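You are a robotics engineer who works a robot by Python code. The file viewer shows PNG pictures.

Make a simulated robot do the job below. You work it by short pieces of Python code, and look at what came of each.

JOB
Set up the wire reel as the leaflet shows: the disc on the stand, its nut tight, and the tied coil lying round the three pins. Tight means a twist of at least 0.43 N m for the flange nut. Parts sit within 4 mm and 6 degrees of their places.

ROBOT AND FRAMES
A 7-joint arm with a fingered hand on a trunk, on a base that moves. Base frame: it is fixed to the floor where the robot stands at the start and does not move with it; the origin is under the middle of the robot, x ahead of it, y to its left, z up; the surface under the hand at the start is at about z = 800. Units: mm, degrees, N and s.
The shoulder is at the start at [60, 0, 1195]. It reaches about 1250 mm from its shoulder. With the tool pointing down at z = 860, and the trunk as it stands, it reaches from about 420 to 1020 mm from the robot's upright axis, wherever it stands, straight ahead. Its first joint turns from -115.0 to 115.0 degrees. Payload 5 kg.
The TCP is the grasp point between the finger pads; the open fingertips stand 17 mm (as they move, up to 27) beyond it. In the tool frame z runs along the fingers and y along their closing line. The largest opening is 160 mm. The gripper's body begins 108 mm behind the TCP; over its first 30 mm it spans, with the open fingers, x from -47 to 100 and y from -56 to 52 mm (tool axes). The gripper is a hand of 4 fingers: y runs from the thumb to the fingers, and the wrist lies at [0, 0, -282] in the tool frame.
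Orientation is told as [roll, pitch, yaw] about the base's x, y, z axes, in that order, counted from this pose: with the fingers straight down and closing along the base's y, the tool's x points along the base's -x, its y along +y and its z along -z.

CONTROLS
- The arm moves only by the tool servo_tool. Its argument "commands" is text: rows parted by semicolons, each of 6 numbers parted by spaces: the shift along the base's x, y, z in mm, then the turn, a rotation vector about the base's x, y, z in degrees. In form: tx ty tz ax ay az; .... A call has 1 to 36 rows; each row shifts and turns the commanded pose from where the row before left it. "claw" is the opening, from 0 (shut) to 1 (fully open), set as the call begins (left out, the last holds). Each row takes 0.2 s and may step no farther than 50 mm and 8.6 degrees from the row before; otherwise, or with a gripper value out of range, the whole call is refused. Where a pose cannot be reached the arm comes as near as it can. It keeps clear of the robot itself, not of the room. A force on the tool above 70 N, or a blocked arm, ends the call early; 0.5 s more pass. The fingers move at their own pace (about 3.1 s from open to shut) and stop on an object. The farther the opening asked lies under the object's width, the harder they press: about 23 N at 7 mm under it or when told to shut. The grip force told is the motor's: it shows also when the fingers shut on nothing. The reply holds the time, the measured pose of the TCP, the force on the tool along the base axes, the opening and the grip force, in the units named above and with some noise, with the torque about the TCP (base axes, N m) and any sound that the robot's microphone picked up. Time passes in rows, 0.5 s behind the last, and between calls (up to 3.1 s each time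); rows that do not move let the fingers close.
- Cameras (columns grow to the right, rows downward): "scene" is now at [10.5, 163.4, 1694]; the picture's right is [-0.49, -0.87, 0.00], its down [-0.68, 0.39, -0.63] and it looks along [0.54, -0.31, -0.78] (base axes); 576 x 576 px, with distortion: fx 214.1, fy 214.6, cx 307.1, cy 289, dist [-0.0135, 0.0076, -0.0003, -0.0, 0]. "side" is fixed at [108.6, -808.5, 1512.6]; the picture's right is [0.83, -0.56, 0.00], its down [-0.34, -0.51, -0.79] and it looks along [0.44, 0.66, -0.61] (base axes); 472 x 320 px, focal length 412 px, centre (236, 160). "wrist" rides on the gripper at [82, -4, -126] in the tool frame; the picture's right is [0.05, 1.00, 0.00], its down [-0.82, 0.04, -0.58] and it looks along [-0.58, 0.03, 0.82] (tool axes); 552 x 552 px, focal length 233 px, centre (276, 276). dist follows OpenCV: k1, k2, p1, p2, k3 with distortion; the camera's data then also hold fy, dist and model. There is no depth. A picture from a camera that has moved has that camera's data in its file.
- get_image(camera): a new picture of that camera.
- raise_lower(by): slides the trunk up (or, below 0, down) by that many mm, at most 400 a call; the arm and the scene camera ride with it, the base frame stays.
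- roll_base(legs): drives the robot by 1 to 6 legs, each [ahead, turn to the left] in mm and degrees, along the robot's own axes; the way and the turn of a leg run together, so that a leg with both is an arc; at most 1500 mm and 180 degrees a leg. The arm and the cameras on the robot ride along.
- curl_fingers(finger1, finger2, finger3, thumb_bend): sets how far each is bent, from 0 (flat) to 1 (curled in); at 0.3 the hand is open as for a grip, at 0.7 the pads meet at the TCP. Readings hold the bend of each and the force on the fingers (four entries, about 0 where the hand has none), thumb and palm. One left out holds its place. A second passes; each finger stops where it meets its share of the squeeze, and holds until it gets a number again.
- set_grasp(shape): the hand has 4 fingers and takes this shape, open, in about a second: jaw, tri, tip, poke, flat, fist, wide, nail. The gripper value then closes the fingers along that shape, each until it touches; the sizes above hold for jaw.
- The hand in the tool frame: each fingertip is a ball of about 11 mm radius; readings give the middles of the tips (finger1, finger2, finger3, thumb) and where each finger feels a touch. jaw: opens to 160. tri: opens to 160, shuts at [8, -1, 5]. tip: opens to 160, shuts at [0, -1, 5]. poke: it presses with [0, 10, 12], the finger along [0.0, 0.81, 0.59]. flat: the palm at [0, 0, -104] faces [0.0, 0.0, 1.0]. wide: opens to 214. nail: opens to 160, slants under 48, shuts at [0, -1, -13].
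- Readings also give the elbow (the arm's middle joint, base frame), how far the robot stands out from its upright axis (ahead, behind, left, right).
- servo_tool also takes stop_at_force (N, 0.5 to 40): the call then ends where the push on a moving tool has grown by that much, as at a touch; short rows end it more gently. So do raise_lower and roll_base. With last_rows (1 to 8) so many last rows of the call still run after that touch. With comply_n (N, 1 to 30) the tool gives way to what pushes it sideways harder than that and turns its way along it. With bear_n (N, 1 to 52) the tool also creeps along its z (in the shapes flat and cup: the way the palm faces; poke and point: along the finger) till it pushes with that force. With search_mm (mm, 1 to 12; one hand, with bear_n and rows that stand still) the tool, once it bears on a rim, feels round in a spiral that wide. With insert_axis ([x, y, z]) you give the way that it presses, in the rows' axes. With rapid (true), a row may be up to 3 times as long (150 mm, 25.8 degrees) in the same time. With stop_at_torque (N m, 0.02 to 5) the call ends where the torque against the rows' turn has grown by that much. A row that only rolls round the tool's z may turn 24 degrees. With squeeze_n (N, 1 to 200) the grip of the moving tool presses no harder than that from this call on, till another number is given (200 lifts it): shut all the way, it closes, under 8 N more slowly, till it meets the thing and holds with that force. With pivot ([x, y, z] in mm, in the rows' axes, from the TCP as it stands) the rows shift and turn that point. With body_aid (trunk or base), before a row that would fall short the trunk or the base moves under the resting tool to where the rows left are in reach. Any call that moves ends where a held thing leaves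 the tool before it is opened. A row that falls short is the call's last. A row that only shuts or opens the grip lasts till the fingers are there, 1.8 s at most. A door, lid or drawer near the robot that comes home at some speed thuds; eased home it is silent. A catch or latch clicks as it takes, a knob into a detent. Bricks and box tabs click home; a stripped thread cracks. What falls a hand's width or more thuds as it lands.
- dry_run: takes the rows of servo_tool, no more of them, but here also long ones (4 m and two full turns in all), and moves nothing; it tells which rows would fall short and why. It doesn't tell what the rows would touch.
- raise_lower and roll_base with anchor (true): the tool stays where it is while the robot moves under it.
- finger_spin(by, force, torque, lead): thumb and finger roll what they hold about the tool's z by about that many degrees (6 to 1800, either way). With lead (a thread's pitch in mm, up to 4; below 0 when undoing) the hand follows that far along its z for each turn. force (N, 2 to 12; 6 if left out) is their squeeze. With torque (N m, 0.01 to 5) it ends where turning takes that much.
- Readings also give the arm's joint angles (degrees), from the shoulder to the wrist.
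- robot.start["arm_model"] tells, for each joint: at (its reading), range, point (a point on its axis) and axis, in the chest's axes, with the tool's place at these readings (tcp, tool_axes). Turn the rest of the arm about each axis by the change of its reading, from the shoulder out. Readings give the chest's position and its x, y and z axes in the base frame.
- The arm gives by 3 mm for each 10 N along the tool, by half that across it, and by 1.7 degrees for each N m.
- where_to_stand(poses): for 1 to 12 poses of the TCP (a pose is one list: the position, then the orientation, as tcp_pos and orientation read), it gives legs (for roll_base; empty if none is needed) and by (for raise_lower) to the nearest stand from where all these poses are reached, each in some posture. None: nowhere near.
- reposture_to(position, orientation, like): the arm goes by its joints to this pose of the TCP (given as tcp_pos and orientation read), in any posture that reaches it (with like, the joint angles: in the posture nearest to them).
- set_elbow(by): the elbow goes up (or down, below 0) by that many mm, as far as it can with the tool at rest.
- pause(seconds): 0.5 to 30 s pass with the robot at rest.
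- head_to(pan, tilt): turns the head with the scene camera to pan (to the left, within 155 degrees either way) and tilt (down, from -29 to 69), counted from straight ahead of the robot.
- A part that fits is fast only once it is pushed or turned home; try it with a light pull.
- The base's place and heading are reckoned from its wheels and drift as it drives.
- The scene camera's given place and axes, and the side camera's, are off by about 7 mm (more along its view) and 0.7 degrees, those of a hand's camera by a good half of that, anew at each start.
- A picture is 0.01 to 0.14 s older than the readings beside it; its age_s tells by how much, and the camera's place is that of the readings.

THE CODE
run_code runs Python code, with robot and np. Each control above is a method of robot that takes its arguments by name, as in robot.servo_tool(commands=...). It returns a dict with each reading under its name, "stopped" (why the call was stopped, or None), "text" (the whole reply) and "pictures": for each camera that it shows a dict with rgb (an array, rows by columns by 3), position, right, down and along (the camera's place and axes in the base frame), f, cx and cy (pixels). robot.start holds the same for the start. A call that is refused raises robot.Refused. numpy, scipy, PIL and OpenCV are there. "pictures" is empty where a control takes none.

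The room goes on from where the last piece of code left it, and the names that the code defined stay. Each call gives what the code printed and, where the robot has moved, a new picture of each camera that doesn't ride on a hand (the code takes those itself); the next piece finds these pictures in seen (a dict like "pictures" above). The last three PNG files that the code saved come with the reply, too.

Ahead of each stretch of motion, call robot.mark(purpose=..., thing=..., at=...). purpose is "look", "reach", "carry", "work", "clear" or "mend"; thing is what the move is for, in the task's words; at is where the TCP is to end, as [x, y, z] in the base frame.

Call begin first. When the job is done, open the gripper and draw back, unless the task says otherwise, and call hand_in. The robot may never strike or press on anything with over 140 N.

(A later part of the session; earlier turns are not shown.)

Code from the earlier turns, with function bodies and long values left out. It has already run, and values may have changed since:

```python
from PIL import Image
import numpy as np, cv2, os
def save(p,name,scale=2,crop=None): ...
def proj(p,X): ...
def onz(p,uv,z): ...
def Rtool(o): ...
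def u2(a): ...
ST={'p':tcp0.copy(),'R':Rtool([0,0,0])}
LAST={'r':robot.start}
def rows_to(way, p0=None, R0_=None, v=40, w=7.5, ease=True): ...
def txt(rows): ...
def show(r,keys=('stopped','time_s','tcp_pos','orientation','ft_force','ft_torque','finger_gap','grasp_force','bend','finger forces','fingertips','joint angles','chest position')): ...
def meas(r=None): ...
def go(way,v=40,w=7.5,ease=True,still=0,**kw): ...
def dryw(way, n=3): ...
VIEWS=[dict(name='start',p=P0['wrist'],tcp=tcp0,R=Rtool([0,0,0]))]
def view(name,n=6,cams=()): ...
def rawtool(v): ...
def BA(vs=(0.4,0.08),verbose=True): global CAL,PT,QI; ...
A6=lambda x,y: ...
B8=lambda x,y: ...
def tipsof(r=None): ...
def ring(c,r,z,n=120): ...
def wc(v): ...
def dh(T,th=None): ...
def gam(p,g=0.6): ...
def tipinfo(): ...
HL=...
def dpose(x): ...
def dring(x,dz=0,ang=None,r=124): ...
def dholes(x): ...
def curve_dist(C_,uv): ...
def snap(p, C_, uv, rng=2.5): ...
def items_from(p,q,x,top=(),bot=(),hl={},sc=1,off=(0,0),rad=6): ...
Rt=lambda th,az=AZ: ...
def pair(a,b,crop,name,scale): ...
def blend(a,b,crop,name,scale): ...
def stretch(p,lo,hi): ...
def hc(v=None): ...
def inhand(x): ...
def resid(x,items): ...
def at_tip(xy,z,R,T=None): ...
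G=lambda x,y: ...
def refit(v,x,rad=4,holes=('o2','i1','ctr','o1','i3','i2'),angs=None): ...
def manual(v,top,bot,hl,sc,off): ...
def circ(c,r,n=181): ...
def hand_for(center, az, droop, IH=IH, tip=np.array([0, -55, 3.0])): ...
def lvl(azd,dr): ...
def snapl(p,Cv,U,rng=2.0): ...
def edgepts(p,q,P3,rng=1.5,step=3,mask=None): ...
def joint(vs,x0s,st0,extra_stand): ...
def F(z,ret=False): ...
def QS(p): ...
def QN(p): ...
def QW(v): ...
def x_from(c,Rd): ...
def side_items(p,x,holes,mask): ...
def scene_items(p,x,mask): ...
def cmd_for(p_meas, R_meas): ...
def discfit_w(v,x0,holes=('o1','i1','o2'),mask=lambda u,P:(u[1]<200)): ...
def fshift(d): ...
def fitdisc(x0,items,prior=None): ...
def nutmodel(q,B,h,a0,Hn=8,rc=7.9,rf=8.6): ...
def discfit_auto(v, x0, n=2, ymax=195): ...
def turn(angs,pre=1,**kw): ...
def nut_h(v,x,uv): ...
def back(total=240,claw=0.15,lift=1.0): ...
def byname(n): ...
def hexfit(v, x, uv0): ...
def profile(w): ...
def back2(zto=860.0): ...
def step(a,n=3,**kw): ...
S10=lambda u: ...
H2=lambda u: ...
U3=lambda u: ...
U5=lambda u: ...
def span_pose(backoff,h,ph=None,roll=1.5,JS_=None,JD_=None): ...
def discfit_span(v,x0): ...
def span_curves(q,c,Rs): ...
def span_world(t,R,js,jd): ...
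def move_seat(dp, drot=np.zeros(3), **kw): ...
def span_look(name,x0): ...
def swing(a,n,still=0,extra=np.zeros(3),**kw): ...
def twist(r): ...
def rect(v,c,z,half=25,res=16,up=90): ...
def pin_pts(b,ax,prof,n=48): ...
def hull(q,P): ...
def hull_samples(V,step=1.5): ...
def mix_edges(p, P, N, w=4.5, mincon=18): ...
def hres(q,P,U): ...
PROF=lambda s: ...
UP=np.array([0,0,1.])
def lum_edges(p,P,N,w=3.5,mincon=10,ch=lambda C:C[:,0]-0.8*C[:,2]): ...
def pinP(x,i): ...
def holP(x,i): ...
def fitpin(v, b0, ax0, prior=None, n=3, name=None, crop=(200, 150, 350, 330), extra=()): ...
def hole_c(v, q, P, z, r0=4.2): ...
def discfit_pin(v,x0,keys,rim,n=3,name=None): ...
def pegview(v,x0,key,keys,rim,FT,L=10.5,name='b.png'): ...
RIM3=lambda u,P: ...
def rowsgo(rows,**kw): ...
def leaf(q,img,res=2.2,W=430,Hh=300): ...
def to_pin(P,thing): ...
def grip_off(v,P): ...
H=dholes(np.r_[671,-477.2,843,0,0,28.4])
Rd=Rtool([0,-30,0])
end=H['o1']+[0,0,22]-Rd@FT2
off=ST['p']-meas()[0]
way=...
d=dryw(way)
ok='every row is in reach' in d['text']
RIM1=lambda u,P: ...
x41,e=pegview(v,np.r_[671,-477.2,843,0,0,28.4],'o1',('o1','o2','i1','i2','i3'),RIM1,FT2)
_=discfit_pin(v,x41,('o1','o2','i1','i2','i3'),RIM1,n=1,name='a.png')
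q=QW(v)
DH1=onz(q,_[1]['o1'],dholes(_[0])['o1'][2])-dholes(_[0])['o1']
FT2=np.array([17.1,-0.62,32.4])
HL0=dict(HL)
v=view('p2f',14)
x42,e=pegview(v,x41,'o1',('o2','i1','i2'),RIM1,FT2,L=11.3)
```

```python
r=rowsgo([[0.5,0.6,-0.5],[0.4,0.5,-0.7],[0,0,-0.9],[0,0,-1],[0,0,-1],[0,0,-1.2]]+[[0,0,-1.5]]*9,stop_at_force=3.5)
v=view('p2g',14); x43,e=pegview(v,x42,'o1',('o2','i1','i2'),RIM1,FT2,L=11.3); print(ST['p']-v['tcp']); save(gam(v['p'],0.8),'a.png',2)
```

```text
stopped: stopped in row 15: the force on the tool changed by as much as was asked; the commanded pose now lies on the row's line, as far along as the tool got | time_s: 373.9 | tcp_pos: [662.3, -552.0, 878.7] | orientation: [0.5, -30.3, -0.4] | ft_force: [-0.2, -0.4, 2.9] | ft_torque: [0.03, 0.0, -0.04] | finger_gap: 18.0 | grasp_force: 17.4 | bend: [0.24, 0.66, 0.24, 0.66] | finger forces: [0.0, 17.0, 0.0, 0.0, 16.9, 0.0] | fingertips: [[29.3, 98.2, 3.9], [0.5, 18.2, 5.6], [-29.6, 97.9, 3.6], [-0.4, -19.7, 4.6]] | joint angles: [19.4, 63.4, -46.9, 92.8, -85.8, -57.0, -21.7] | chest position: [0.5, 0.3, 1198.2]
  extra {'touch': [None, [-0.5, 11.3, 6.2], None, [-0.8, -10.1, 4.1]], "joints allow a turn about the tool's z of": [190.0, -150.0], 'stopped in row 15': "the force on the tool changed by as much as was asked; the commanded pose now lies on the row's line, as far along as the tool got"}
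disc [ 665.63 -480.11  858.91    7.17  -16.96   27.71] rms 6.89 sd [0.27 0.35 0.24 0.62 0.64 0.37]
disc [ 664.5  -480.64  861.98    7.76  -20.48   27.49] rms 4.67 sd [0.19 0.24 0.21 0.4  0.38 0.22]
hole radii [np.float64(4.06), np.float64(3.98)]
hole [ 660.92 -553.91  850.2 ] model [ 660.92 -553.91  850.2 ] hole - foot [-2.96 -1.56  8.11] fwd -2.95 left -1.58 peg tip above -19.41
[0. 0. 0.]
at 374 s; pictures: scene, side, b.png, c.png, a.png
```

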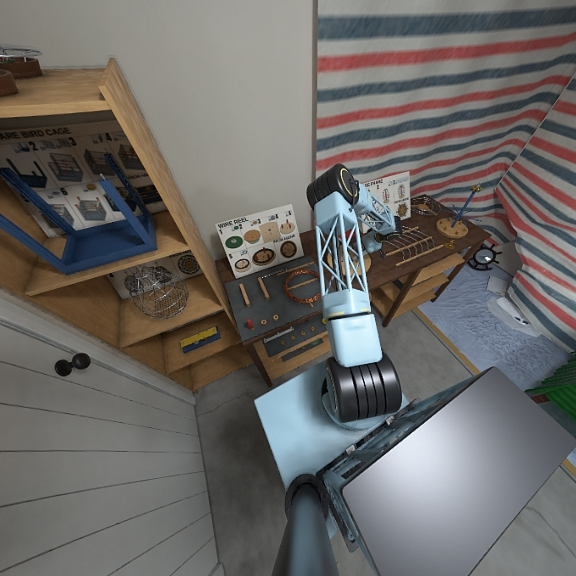

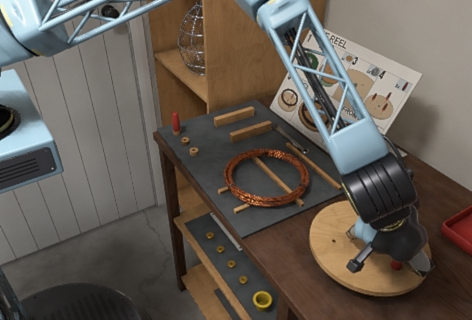

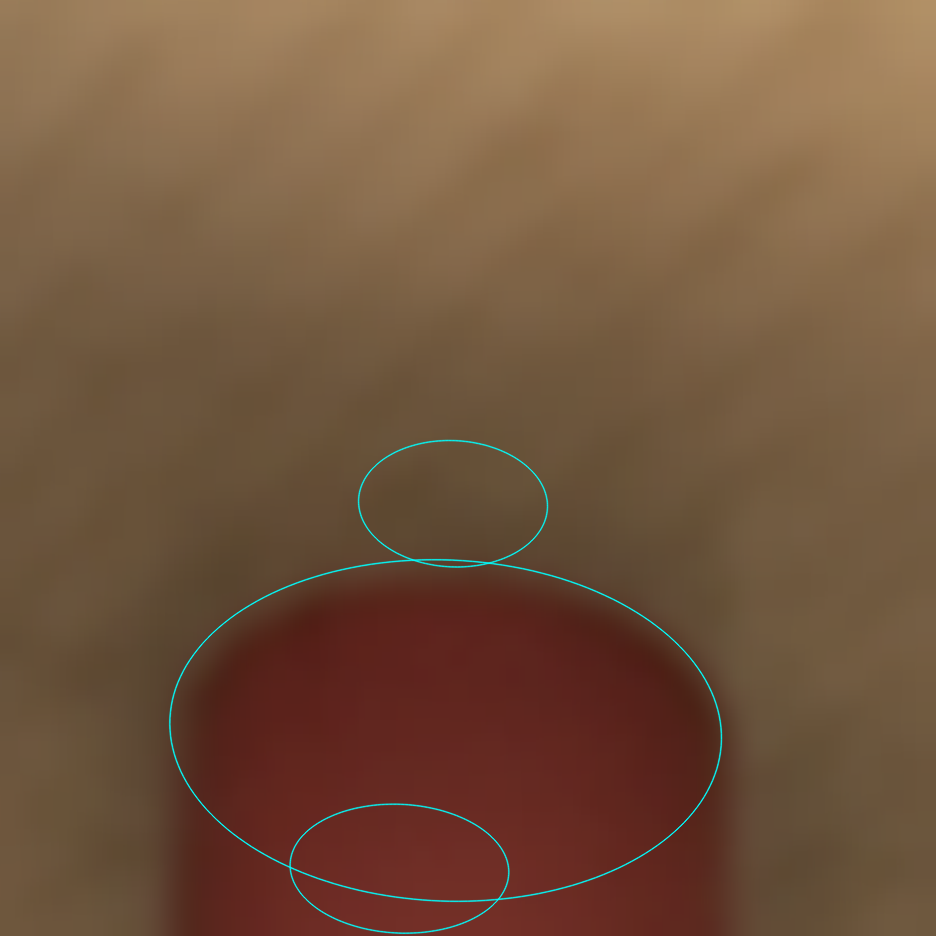

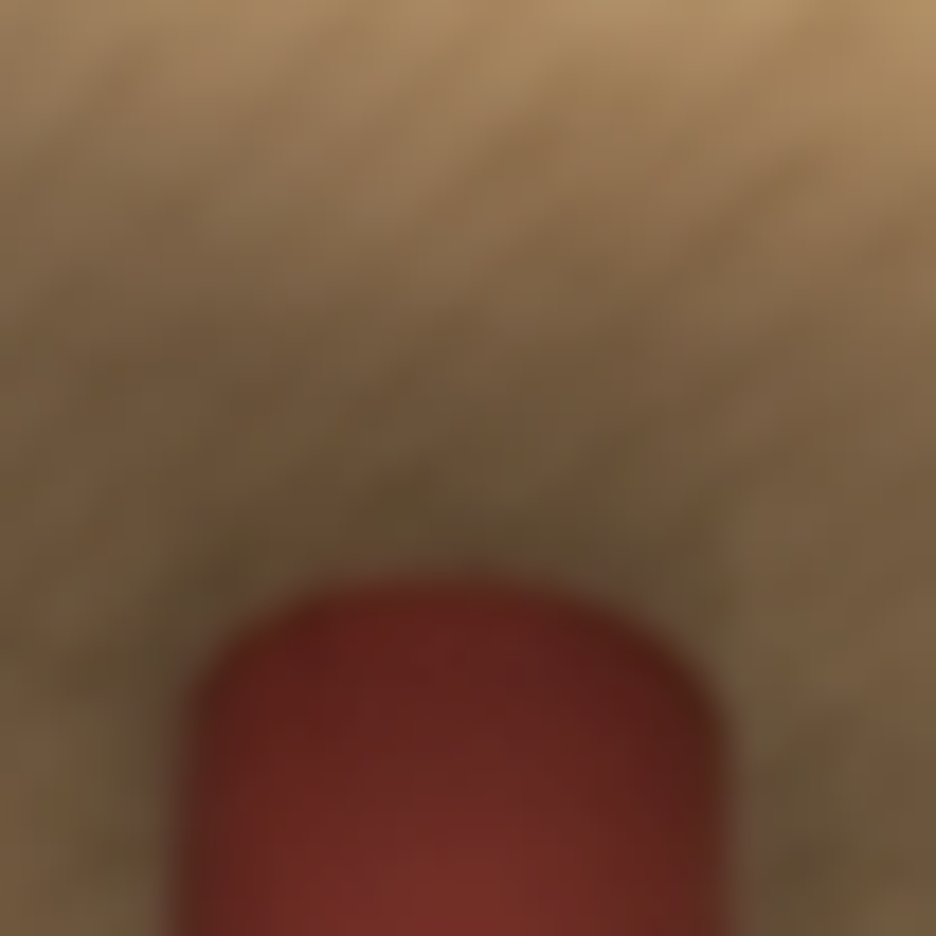

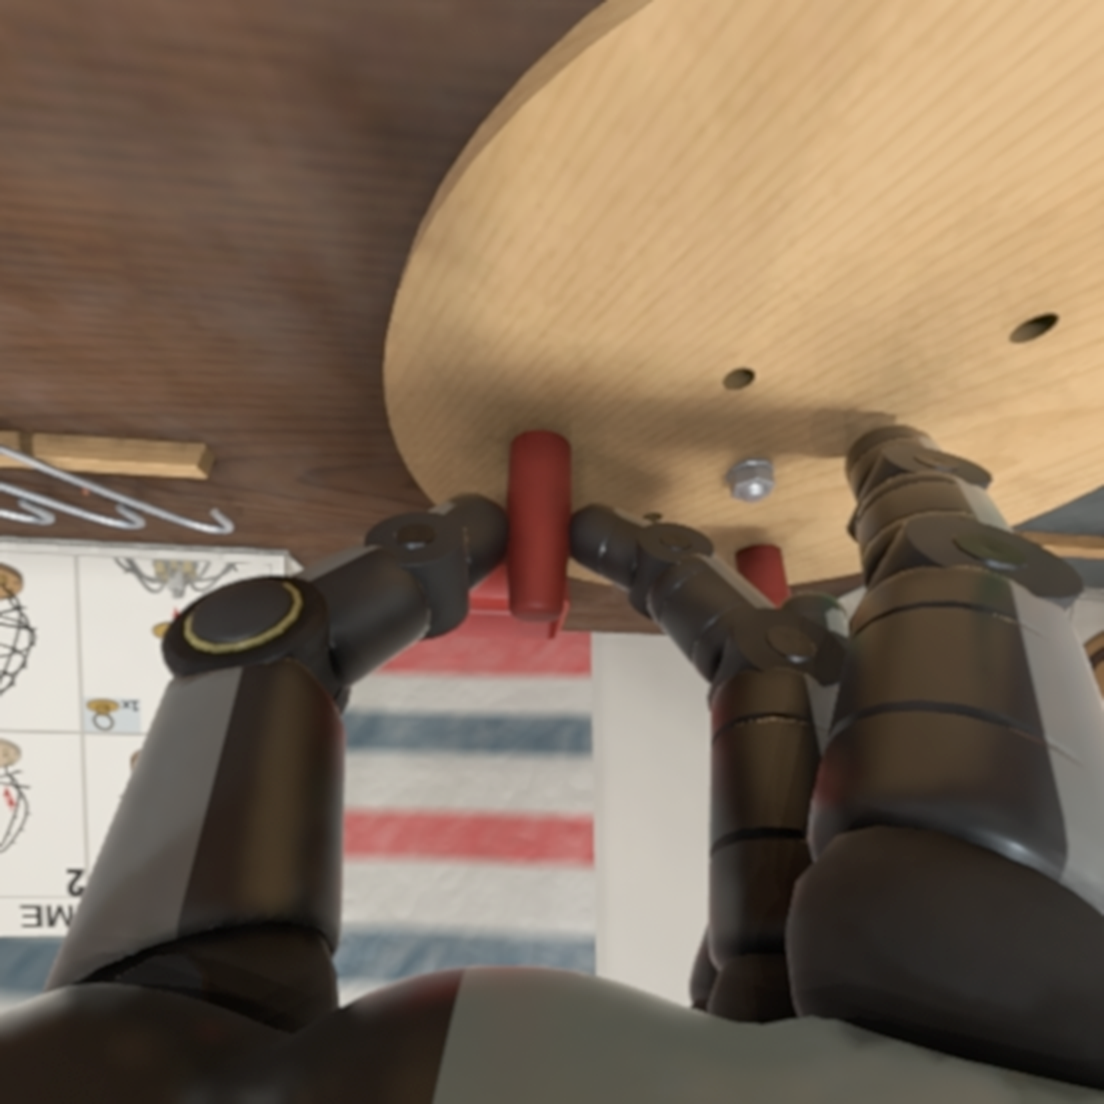

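```python
x43,e=pegview(v,x42+[0,0,1,1.5,0,0],'o1',('o2','i1'),RIM1,FT2,L=11.3)
r=rowsgo([[0,0,-1.5]]*4,stop_at_force=7)
robot.mark(purpose='clear',thing='second pin',at=[645,-552,912])
r=rowsgo([[0,0,0]]*4,claw=0.28)
v=view('p2h',8); save(gam(v['p'],0.8),'a.png',2)
x44,e=pegview(v,x42,'o1',('o2','i1'),RIM1,FT2,L=11.3)
b,a=fitpin(v,dholes(x44)['o1'],UP,prior=lambda b,a:list(np.degrees(a[:2])/1.5)); print(b-dholes(x44)['o1'])
Rg=Rtool([0,-30,55])
G3=np.r_[540.8,163.0,825+33]-Rg@np.array([0,-1,5.])
z=meas()[1][:,2]
way=[(ST['p']-38*z,None),(ST['p']-70*z+[-5,20,8],Rtool([0,-30,3])),(np.array([610,-200,955.]),Rtool([0,-30,32])),(G3-75*Rg[:,2]+[15,-45,0],Rtool([0,-30,54])),(G3-28*Rg[:,2],Rg),(G3,Rg)]
d=dryw(way)
```

```text
disc [ 668.32 -478.06  846.4     2.61   -2.24   28.57] rms 0.86 sd [0.15 0.19 1.8  0.76 2.11 0.19]
disc [ 668.32 -478.06  846.4     2.61   -2.24   28.57] rms 1.02 sd [0.14 0.17 1.63 0.68 1.91 0.19]
hole radii [np.float64(4.07), np.float64(4.01)]
hole [ 664.07 -552.16  842.85] model [ 664.07 -552.16  842.85] hole - foot [0.19 0.19 0.76] fwd 0.19 left 0.19 peg tip above -12.06
stopped: stopped in row 4: the force on the tool changed by as much as was asked; the commanded pose now lies on the row's line, as far along as the tool got | time_s: 375.6 | tcp_pos: [662.5, -552.6, 878.4] | orientation: [0.5, -30.3, -0.4] | ft_force: [1.1, 0.2, 2.6] | ft_torque: [0.0, -0.03, -0.02] | finger_gap: 18.4 | grasp_force: 18.0 | bend: [0.24, 0.67, 0.24, 0.66] | finger forces: [0.0, 17.7, 0.0, 0.0, 17.6, 0.0] | fingertips: [[29.3, 98.2, 3.9], [0.5, 18.2, 5.6], [-29.6, 97.9, 3.6], [-0.4, -19.7, 4.6]] | joint angles: [19.5, 63.4, -46.8, 92.8, -85.8, -56.9, -21.8] | chest position: [0.5, 0.3, 1198.1]
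  extra {'touch': [None, [0.1, 10.7, 6.5], None, [-0.3, -9.5, 3.6]], "joints allow a turn about the tool's z of": [190.0, -150.0], 'stopped in row 4': "the force on the tool changed by as much as was asked; the commanded pose now lies on the row's line, as far along as the tool got"}
stopped: None | time_s: 377.9 | tcp_pos: [662.6, -551.9, 876.6] | orientation: [0.5, -30.2, -0.4] | ft_force: [0.1, 0.5, -0.2] | ft_torque: [0.01, -0.04, 0.01] | finger_gap: 45.8 | grasp_force: 0.0 | bend: [0.06, 0.59, 0.01, 0.59] | finger forces: [0.0, 0.0, 0.0, 0.0, 0.0, 0.0] | fingertips: [[29.6, 118.4, -9.9], [0.4, 32.3, 5.6], [-29.6, 123.8, -14.0], [0.2, -34.9, 3.5]] | joint angles: [19.5, 63.4, -46.8, 92.9, -85.7, -56.8, -21.9] | chest position: [0.6, 0.2, 1198.2]
  extra {'mean force': [-0.04, -0.1, 0.86], "joints allow a turn about the tool's z of": [190.0, -150.0]}
disc [ 669.57 -477.94  846.66    1.65   -3.42   28.08] rms 1.03 sd [0.2  0.18 2.15 0.85 2.52 0.22]
disc [ 669.21 -478.17  849.78    2.64   -7.02   27.96] rms 0.9 sd [0.62 0.39 4.02 1.43 4.69 0.23]
hole radii [np.float64(3.99), np.float64(3.99)]
hole [ 664.36 -552.2   845.74] model [ 664.36 -552.2   845.74] hole - foot [0.24 0.04 5.75] fwd 0.24 left 0.05 peg tip above -17.05
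pin foot [ 666.18 -551.61  842.35] axis(deg off up) [0.18 0.13] sd [0.59 0.11 0.44 1.24 0.44] rms px 0.61 181
[ 1.82  0.6  -3.4 ]
every row is in reach
fingertips at the last pose, as now bent (base frame): [[423.0, 205.0, 854.0], [513.0, 183.0, 856.0], [447.0, 249.0, 888.0], [568.0, 144.0, 858.0]]
at 378 s; pictures: scene, side, a.png, b.png, c.png
```

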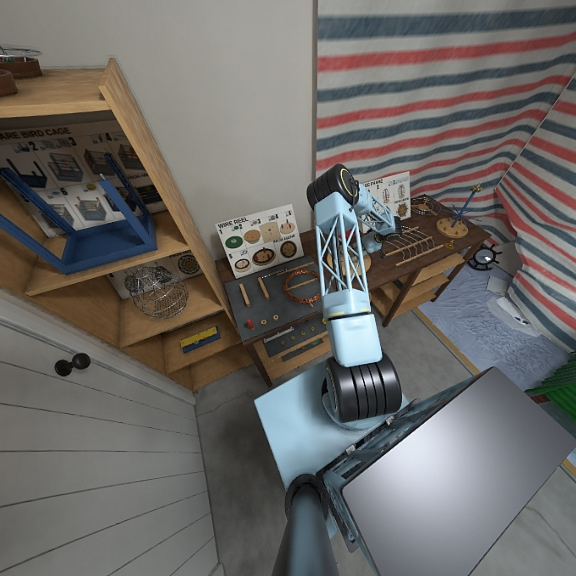

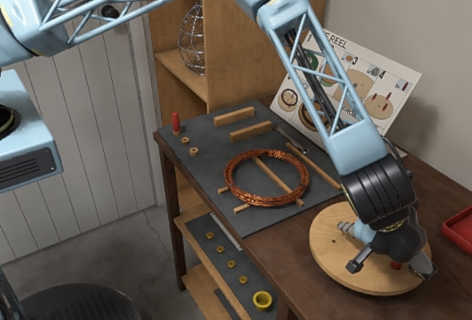

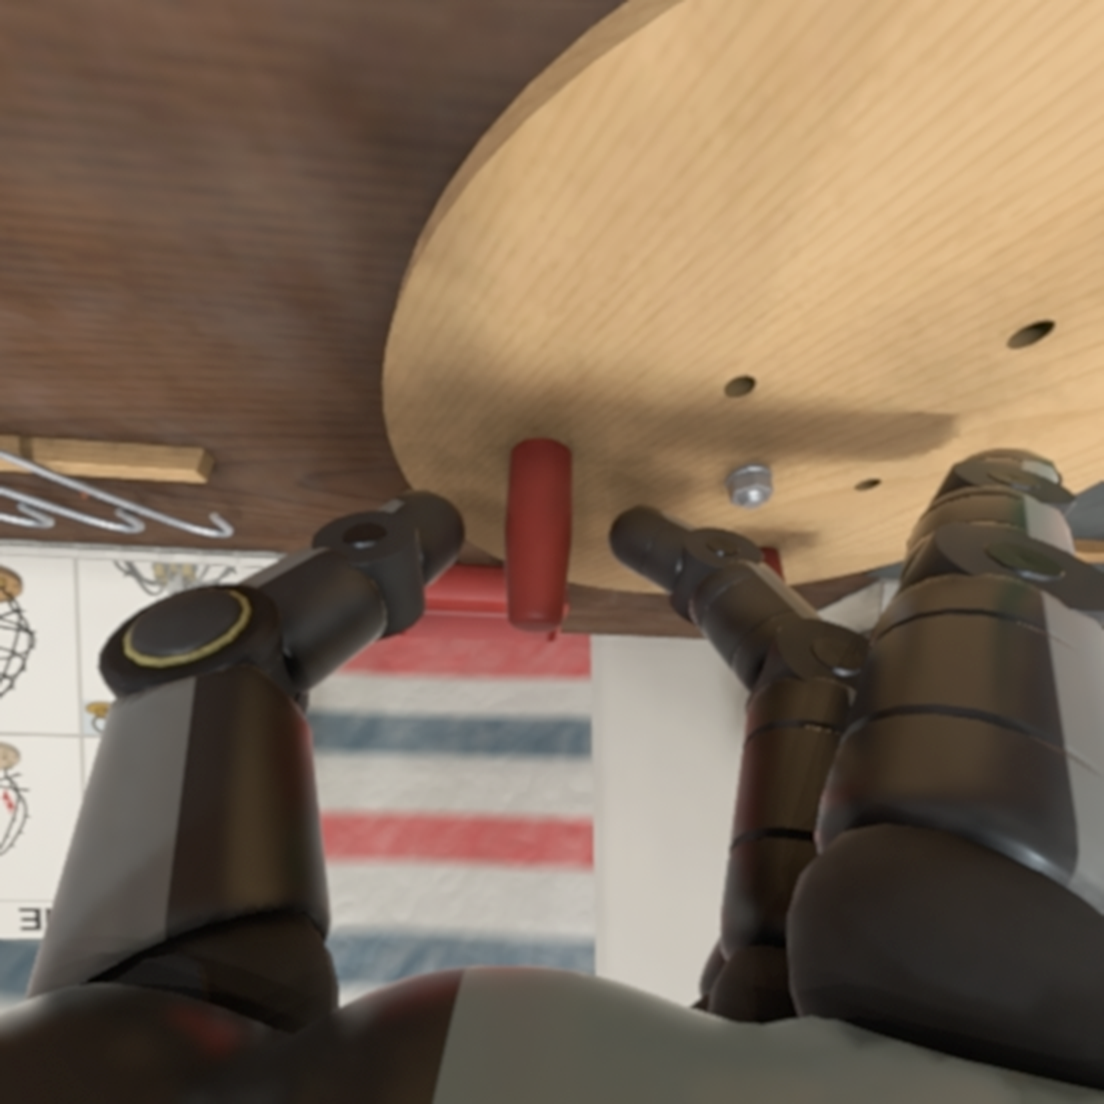

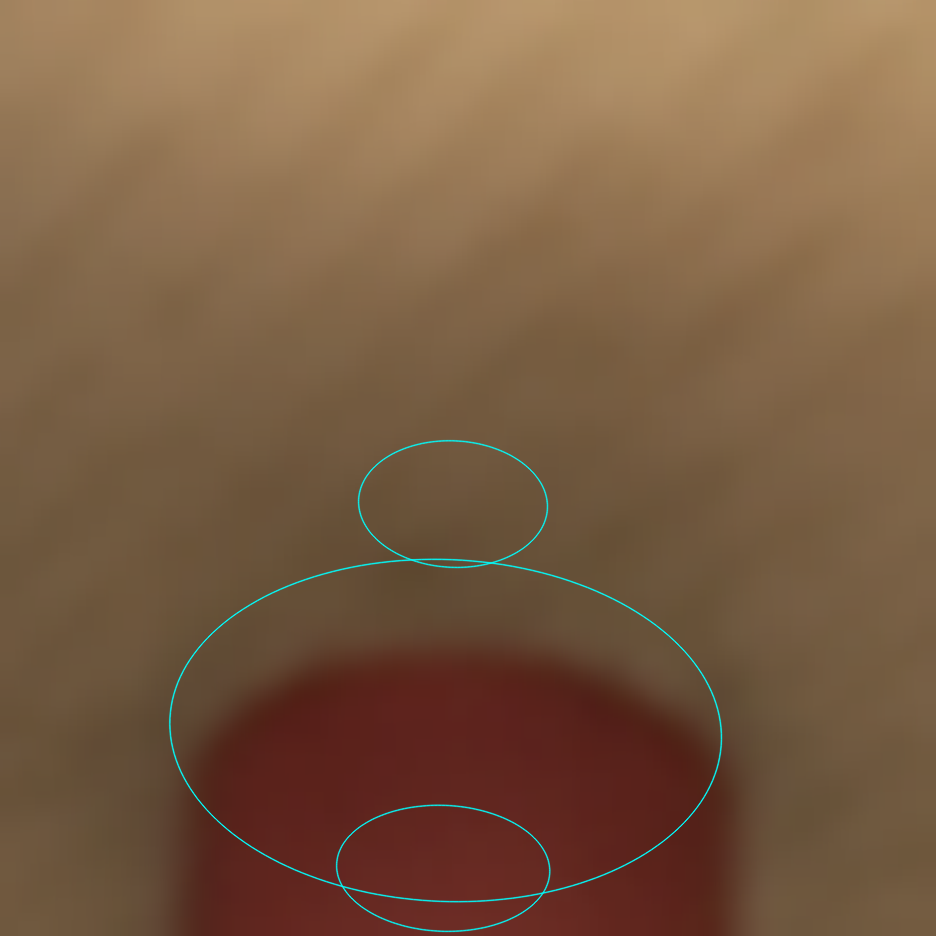

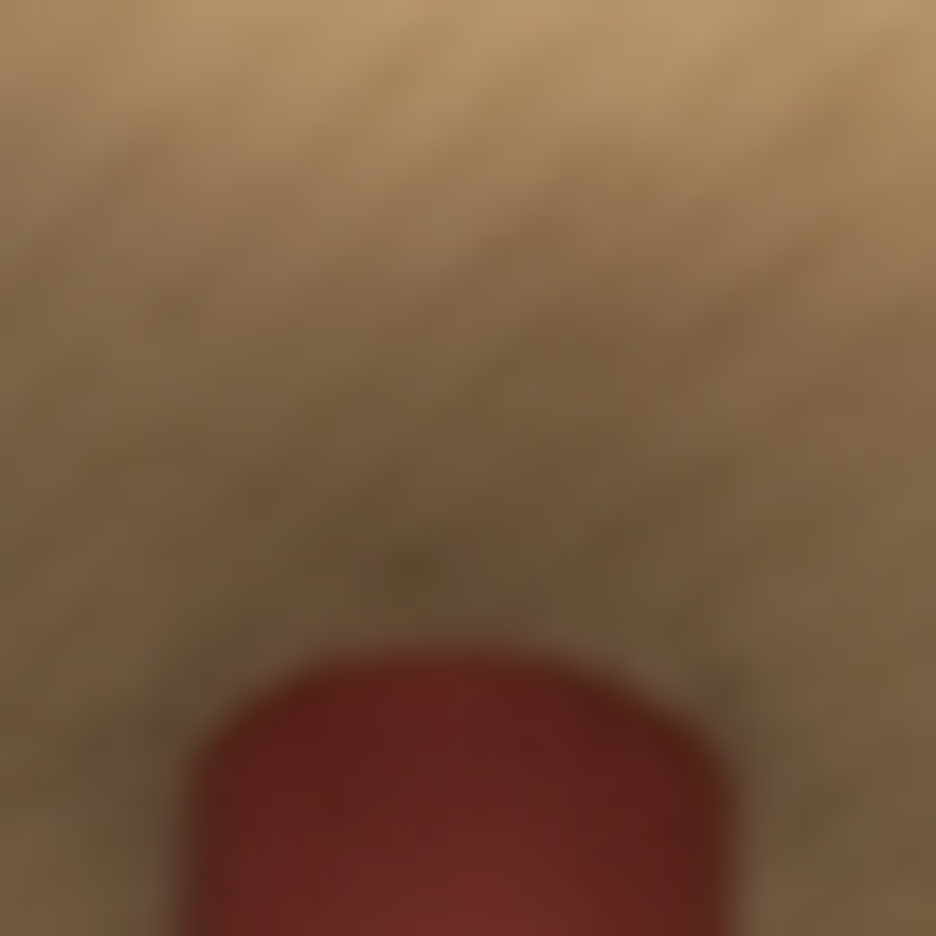

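```python
robot.mark(purpose='reach',thing='third pin',at=list(np.round(G3)))
r=go(way,v=32)
if 'out of reach' in r['text']: ST['p'],ST['R']=meas()
v=view('p3b',10,('side',)); save(gam(v['p'],0.8),'a.png',2); save(v['side'],'c.png',6,(300,170,440,300))
b3,e=grip_off(v,[540.8,163.0]); print(ST['p']-v['tcp'])
```

```text
stopped: None | time_s: 384.0 | tcp_pos: [540.4, 162.2, 860.9] | orientation: [-0.1, -29.7, 55.3] | ft_force: [0.0, 0.3, 0.8] | ft_torque: [0.02, 0.03, -0.03] | finger_gap: 45.8 | grasp_force: 0.0 | bend: [0.05, 0.59, 0.01, 0.59] | finger forces: [0.1, 0.0, 0.1, 0.0, 0.0, 0.0] | fingertips: [[29.4, 119.2, -9.8], [0.4, 32.3, 5.6], [-29.6, 123.8, -14.0], [0.2, -34.9, 3.5]] | joint angles: [-35.1, 43.3, -30.7, 139.7, -61.3, -45.4, -67.7] | chest position: [0.5, 0.6, 1198.5]
  extra {"joints allow a turn about the tool's z of": [360.0, -140.0]}
pin foot [541.46 161.74 824.48] axis(deg off up) [0.41 0.09] sd [0.2  0.27 0.22 0.25 0.48] rms px 0.29 234
foot in tool [17.85 -1.08 31.75] wanted [16.86 -0.66 32.6 ]
move [-0.38 -1.3   0.24]
[-1.85 -0.67  1.43]
at 384 s; pictures: scene, side, a.png, c.png, b.png
```

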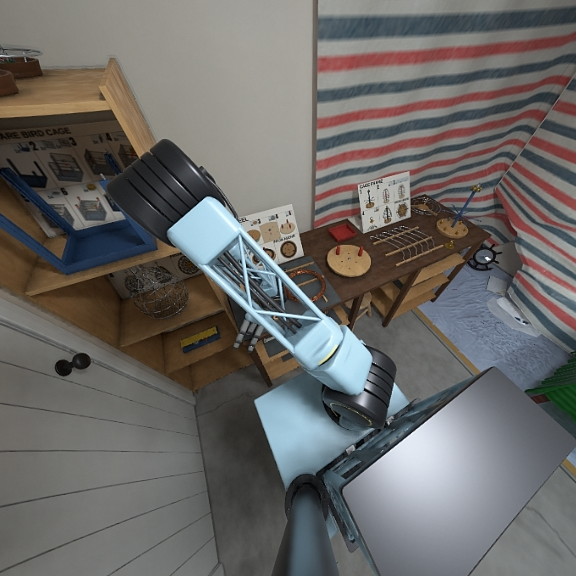

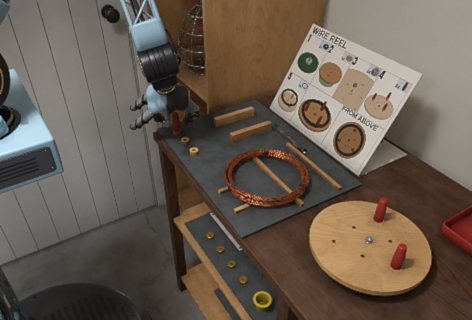

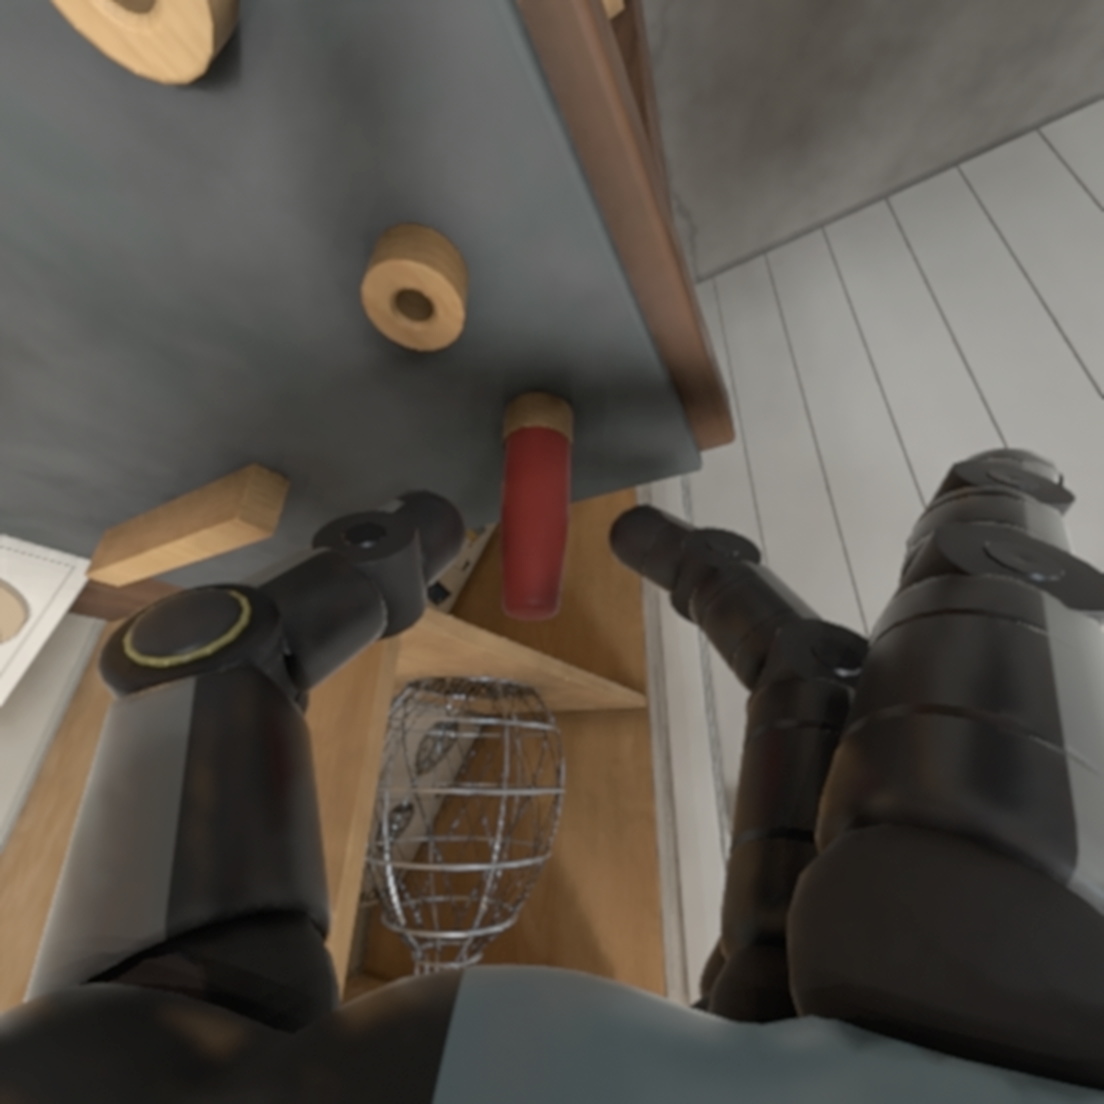

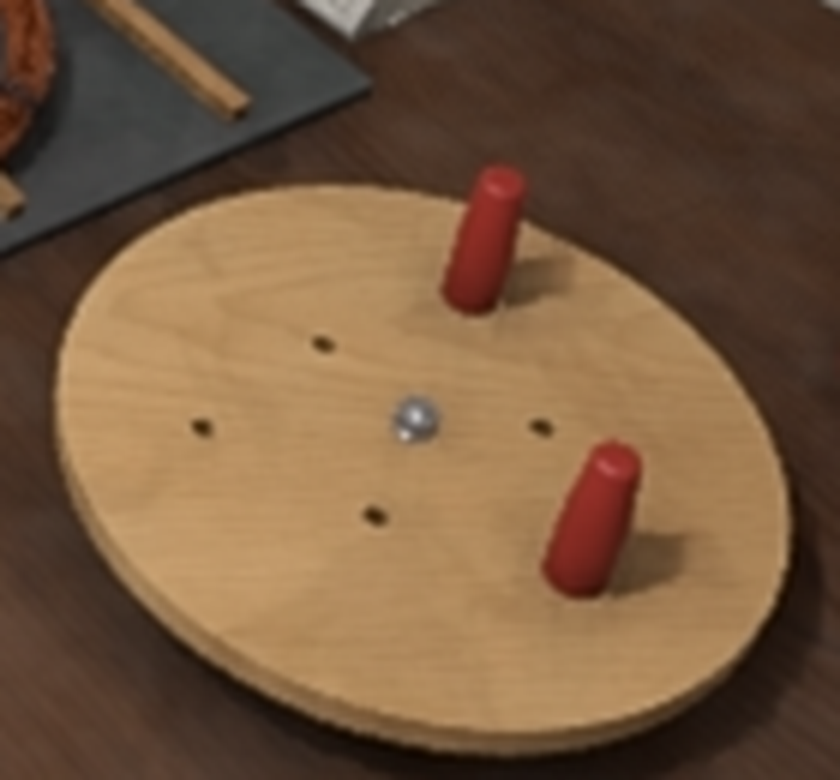

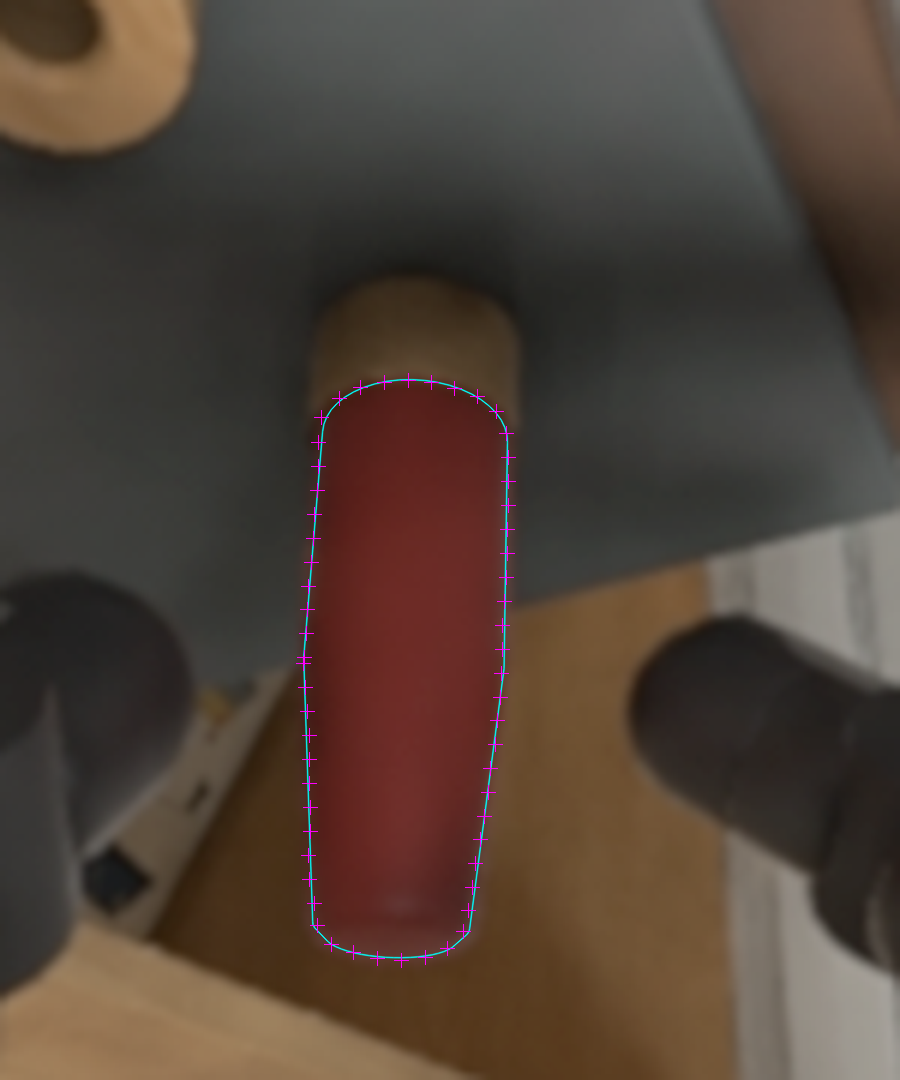

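```python
r=go([(ST['p']+[-0.2,-0.8,0.2],None)],still=7,claw=0.0,squeeze_n=18)
v=view('p3c',10); b,e=grip_off(v,b3[:2]); FT3=v['R'].T@(b-v['tcp'])
H=dholes(np.r_[670.3,-477.6,843,0,0,28.3]); Rd=Rtool([0,-30,52])
end=H['o2']+[0,0,21]-Rd@FT2; p0=ST['p'].copy()
way=[(p0+[0,0,14],None),(p0+[0,0,28],None),(p0+[20,-35,52],None),(np.array([592,-170,932.]),Rtool([0,-30,54])),(end+[-1,35,24],Rd),(end+[0,0,11],Rd),(end+[0,0,1.5],Rd)]
d=dryw(way); ok='every row is in reach' in d['text']
if ok and abs(r['grasp_force']-18)<3 and np.linalg.norm(r['mean force'])<4 and np.linalg.norm(e)<2:
    robot.mark(purpose='carry',thing='third pin',at=list(np.round(end)))
    r=go([way[0],way[1]],v=9,ease=False) if False else None
    rows1,_,_=rows_to(way[:2],v=9,ease=False); rows2,pe,Re=rows_to(way[2:],p0=way[1][0],v=36)
    rows=np.r_[rows1,rows2]; print(np.round(np.linalg.norm(rows[:,:3],axis=1)))
    r=robot.servo_tool(commands=txt(rows)); LAST['r']=r; ST['p'],ST['R']=pe,Re; show(r)
    v=view('p3e',14); save(gam(v['p'],0.8),'a.png',2)
    q=QW(v); print({k:np.round(proj(q,h)) for k,h in H.items()})
```

```text
stopped: None | time_s: 387.1 | tcp_pos: [539.1, 160.6, 860.9] | orientation: [-0.1, -29.7, 55.3] | ft_force: [-0.2, 0.6, 0.3] | ft_torque: [0.02, 0.0, 0.04] | finger_gap: 19.6 | grasp_force: 17.6 | bend: [0.25, 0.66, 0.27, 0.66] | finger forces: [0.0, 14.8, 0.1, 0.0, 14.9, 0.0] | fingertips: [[29.9, 96.9, 4.5], [-0.6, 19.3, 4.8], [-30.1, 95.2, 4.2], [-0.1, -20.1, 2.6]] | joint angles: [-35.0, 43.3, -30.8, 139.8, -61.2, -45.5, -67.9] | chest position: [0.6, 0.6, 1198.4]
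  extra {'mean force': [-0.16, 0.31, -0.04], 'touch': [None, [0.1, 10.8, 6.1], None, [1.4, -9.3, 3.9]], "joints allow a turn about the tool's z of": [360.0, -140.0]}
pin foot [539.93 161.02 825.  ] axis(deg off up) [-0.54  1.73] sd [0.23 0.32 0.38 0.53 1.68] rms px 0.35 164
foot in tool [17.08 -0.39 31.59] wanted [16.86 -0.66 32.6 ]
move [-0.62 -0.42  0.76]
every row is in reach
fingertips at the last pose, as now bent (base frame): [[516.0, -396.0, 882.0], [594.0, -423.0, 897.0], [549.0, -356.0, 912.0], [624.0, -447.0, 898.0]]
[ 7.  7.  7.  7. 17. 29. 32. 34. 35. 36. 37. 37. 37. 36. 36. 36. 36. 36. 36. 35. 35. 34. 13.]
stopped: None | time_s: 392.2 | tcp_pos: [606.2, -435.2, 900.7] | orientation: [-0.2, -30.1, 52.4] | ft_force: [-0.2, 0.1, -0.9] | ft_torque: [-0.01, -0.02, 0.05] | finger_gap: 19.4 | grasp_force: 18.2 | bend: [0.25, 0.66, 0.27, 0.66] | finger forces: [0.0, 14.8, 0.0, 0.0, 14.7, 0.1] | fingertips: [[30.4, 95.9, 3.3], [-0.6, 19.3, 4.8], [-30.0, 93.9, 3.7], [-0.1, -20.1, 2.6]] | joint angles: [19.8, 59.8, -45.2, 94.4, -106.9, -74.5, -59.5] | chest position: [0.5, 0.2, 1197.8]
  extra {'touch': [None, [0.2, 10.9, 6.1], None, [0.9, -10.1, 4.8]], "joints allow a turn about the tool's z of": [230.0, -120.0]}
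{'ctr': array([166., 199.]), 'o3': array([159., 246.]), 'o2': array([268., 199.]), 'o1': array([ 31., 103.]), 'i3': array([212., 231.]), 'i1': array([175., 149.]), 'i2': array([105., 199.])}
at 392 s; pictures: scene, side, b.png, a.png
```

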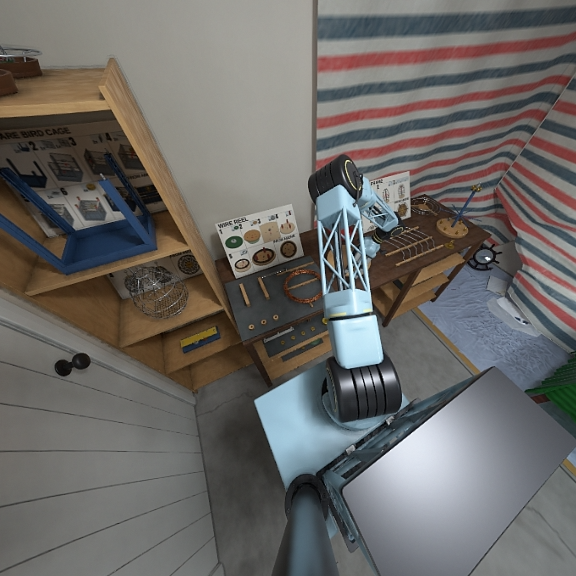

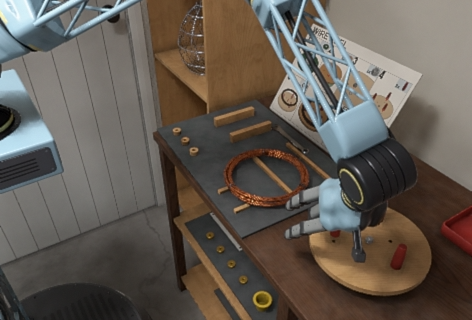

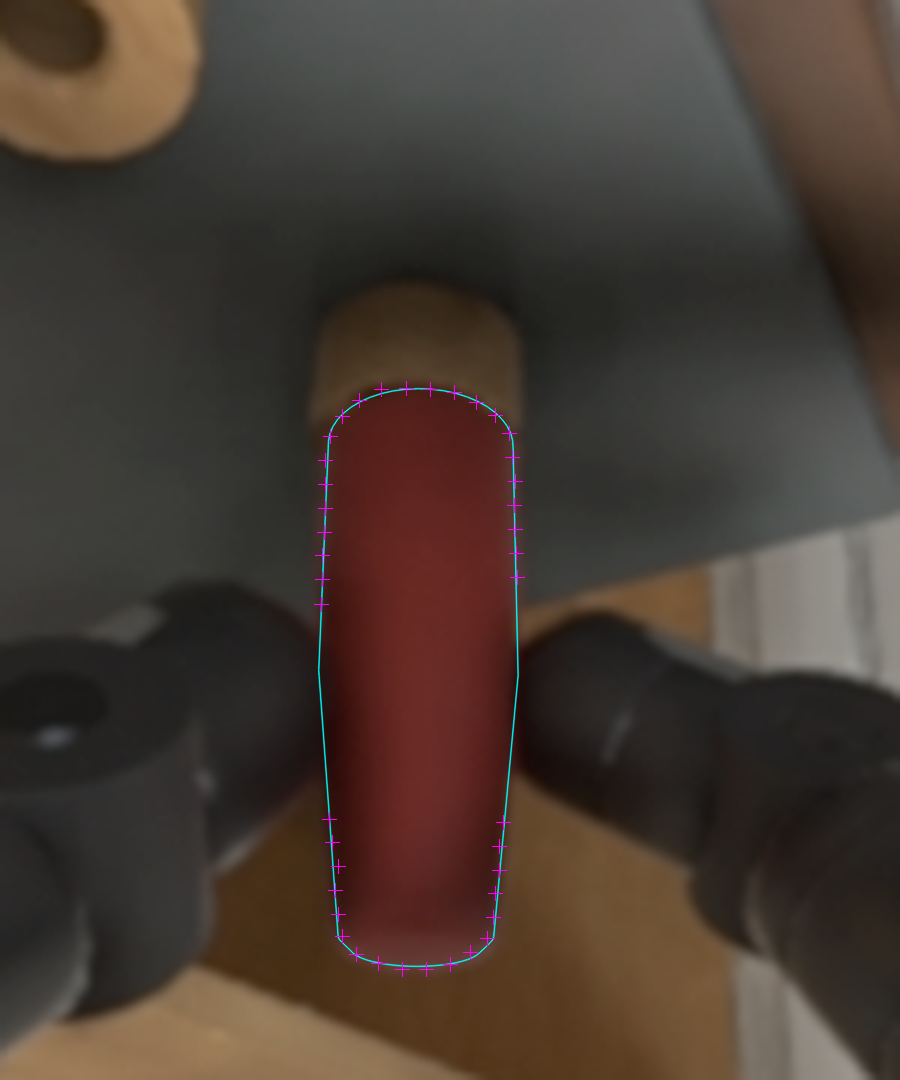

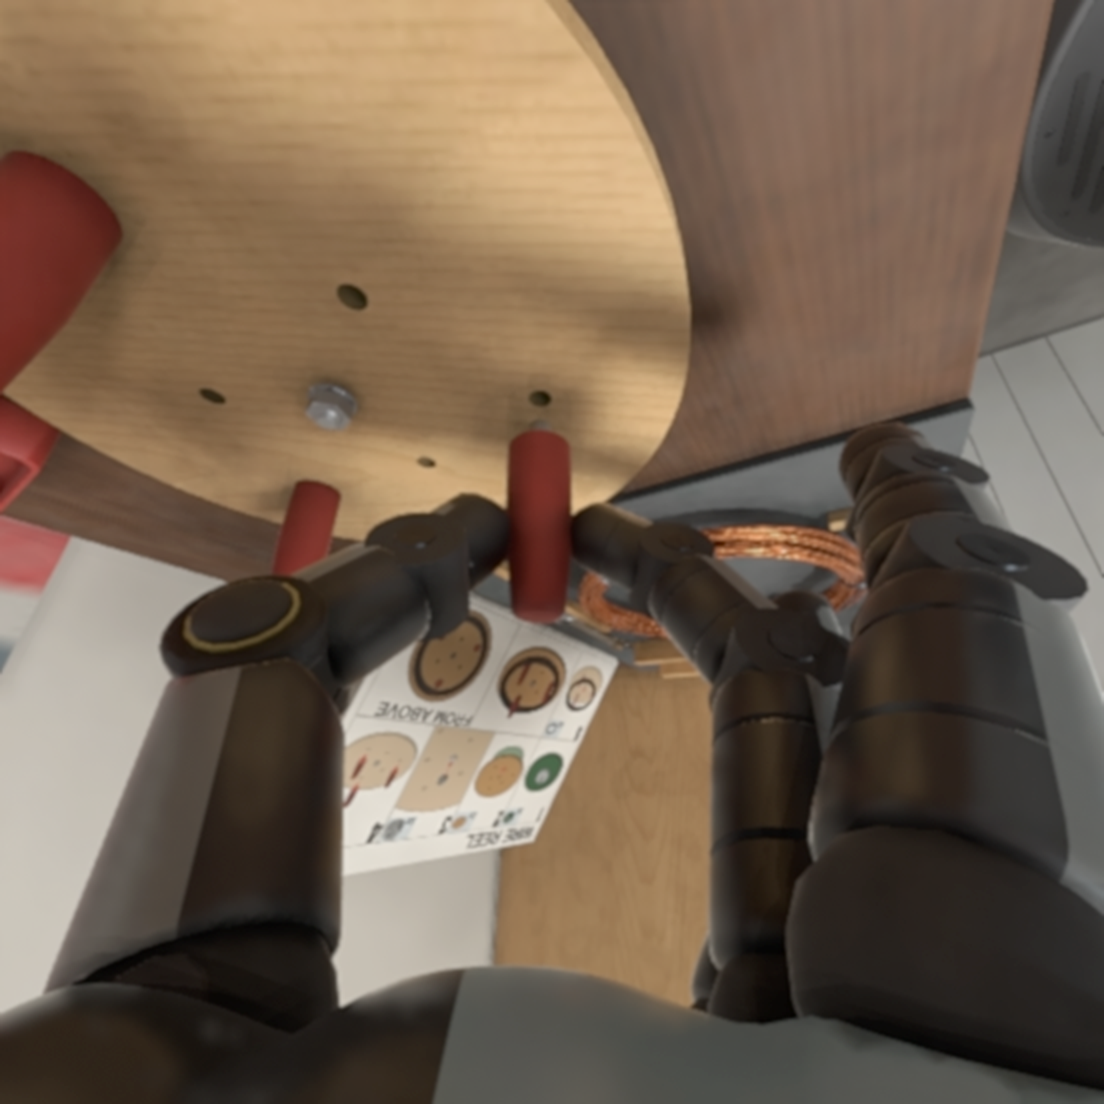

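```python
RIM2=lambda u,P:(35<u[0]<128 and u[1]>200) or (u[0]>322 and 150<u[1]<235)
v=VIEWS[-1]; FT3=np.array([16.9,-0.45,32.0])
x45,e=pegview(v,np.r_[670.3,-477.6,843,0,0,28.3],'o2',('o2','i1','i2','i3'),RIM2,FT3,L=11.3)
save(np.array(Image.open('b.png')),'a.png',1)
assert np.linalg.norm(e[:2])<5 and 7<-e[2]-11.3<13
robot.mark(purpose='work',thing='third pin into its hole',at=[606,-436,879])
dz=e[2]+11.3+2.7; c=0.8*e[:2]
r=rowsgo([np.r_[c*0.55,dz*0.33],np.r_[c*0.45,dz*0.37],[0,0,dz*0.3]])
v=view('p3f',14); x46,e=pegview(v,x45,'o2',('i1','i2','i3'),RIM2,FT3,L=11.3); print(ST['p']-v['tcp'])
```

```text
disc [ 668.86 -477.44  843.4     0.18    0.2    28.21] rms 0.46 sd [0.19 0.18 0.21 0.27 0.12 0.16]
disc [ 668.87 -477.44  843.4     0.17    0.2    28.2 ] rms 0.46 sd [0.19 0.18 0.22 0.27 0.12 0.16]
hole radii [np.float64(3.84), np.float64(4.0), np.float64(3.77), np.float64(3.73)]
hole [ 607.03 -436.2   843.73] model [ 607.05 -436.22  843.73] hole - foot [ -0.48  -1.79 -20.81] fwd -1.71 left -0.71 peg tip above 9.51
stopped: None | time_s: 393.2 | tcp_pos: [607.2, -437.7, 893.8] | orientation: [-0.4, -29.9, 52.4] | ft_force: [0.1, 0.6, -0.7] | ft_torque: [0.05, 0.0, 0.03] | finger_gap: 19.4 | grasp_force: 17.9 | bend: [0.25, 0.66, 0.27, 0.66] | finger forces: [0.1, 14.8, 0.0, 0.1, 14.8, 0.1] | fingertips: [[30.4, 95.9, 3.3], [-0.6, 19.3, 4.8], [-30.0, 93.9, 3.7], [-0.1, -20.1, 2.6]] | joint angles: [20.1, 60.4, -44.9, 94.1, -106.5, -74.2, -59.8] | chest position: [0.6, 0.3, 1197.8]
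  extra {'touch': [None, [0.4, 10.4, 6.0], None, [1.1, -10.0, 3.8]], "joints allow a turn about the tool's z of": [230.0, -140.0]}
disc [ 670.74 -477.72  843.49    0.11    0.21   28.14] rms 0.46 sd [0.22 0.17 0.21 0.31 0.12 0.17]
disc [ 670.73 -477.72  843.47    0.06    0.21   28.13] rms 0.45 sd [0.19 0.17 0.2  0.3  0.12 0.17]
hole radii [np.float64(4.0), np.float64(3.71), np.float64(3.72)]
hole [ 608.97 -436.43  843.74] model [ 608.97 -436.43  843.74] hole - foot [  0.44   0.65 -13.9 ] fwd 0.79 left 0.05 peg tip above 2.6
[-0.52 -0.93  1.5 ]
at 393 s; pictures: scene, side, a.png, b.png, c.png
```

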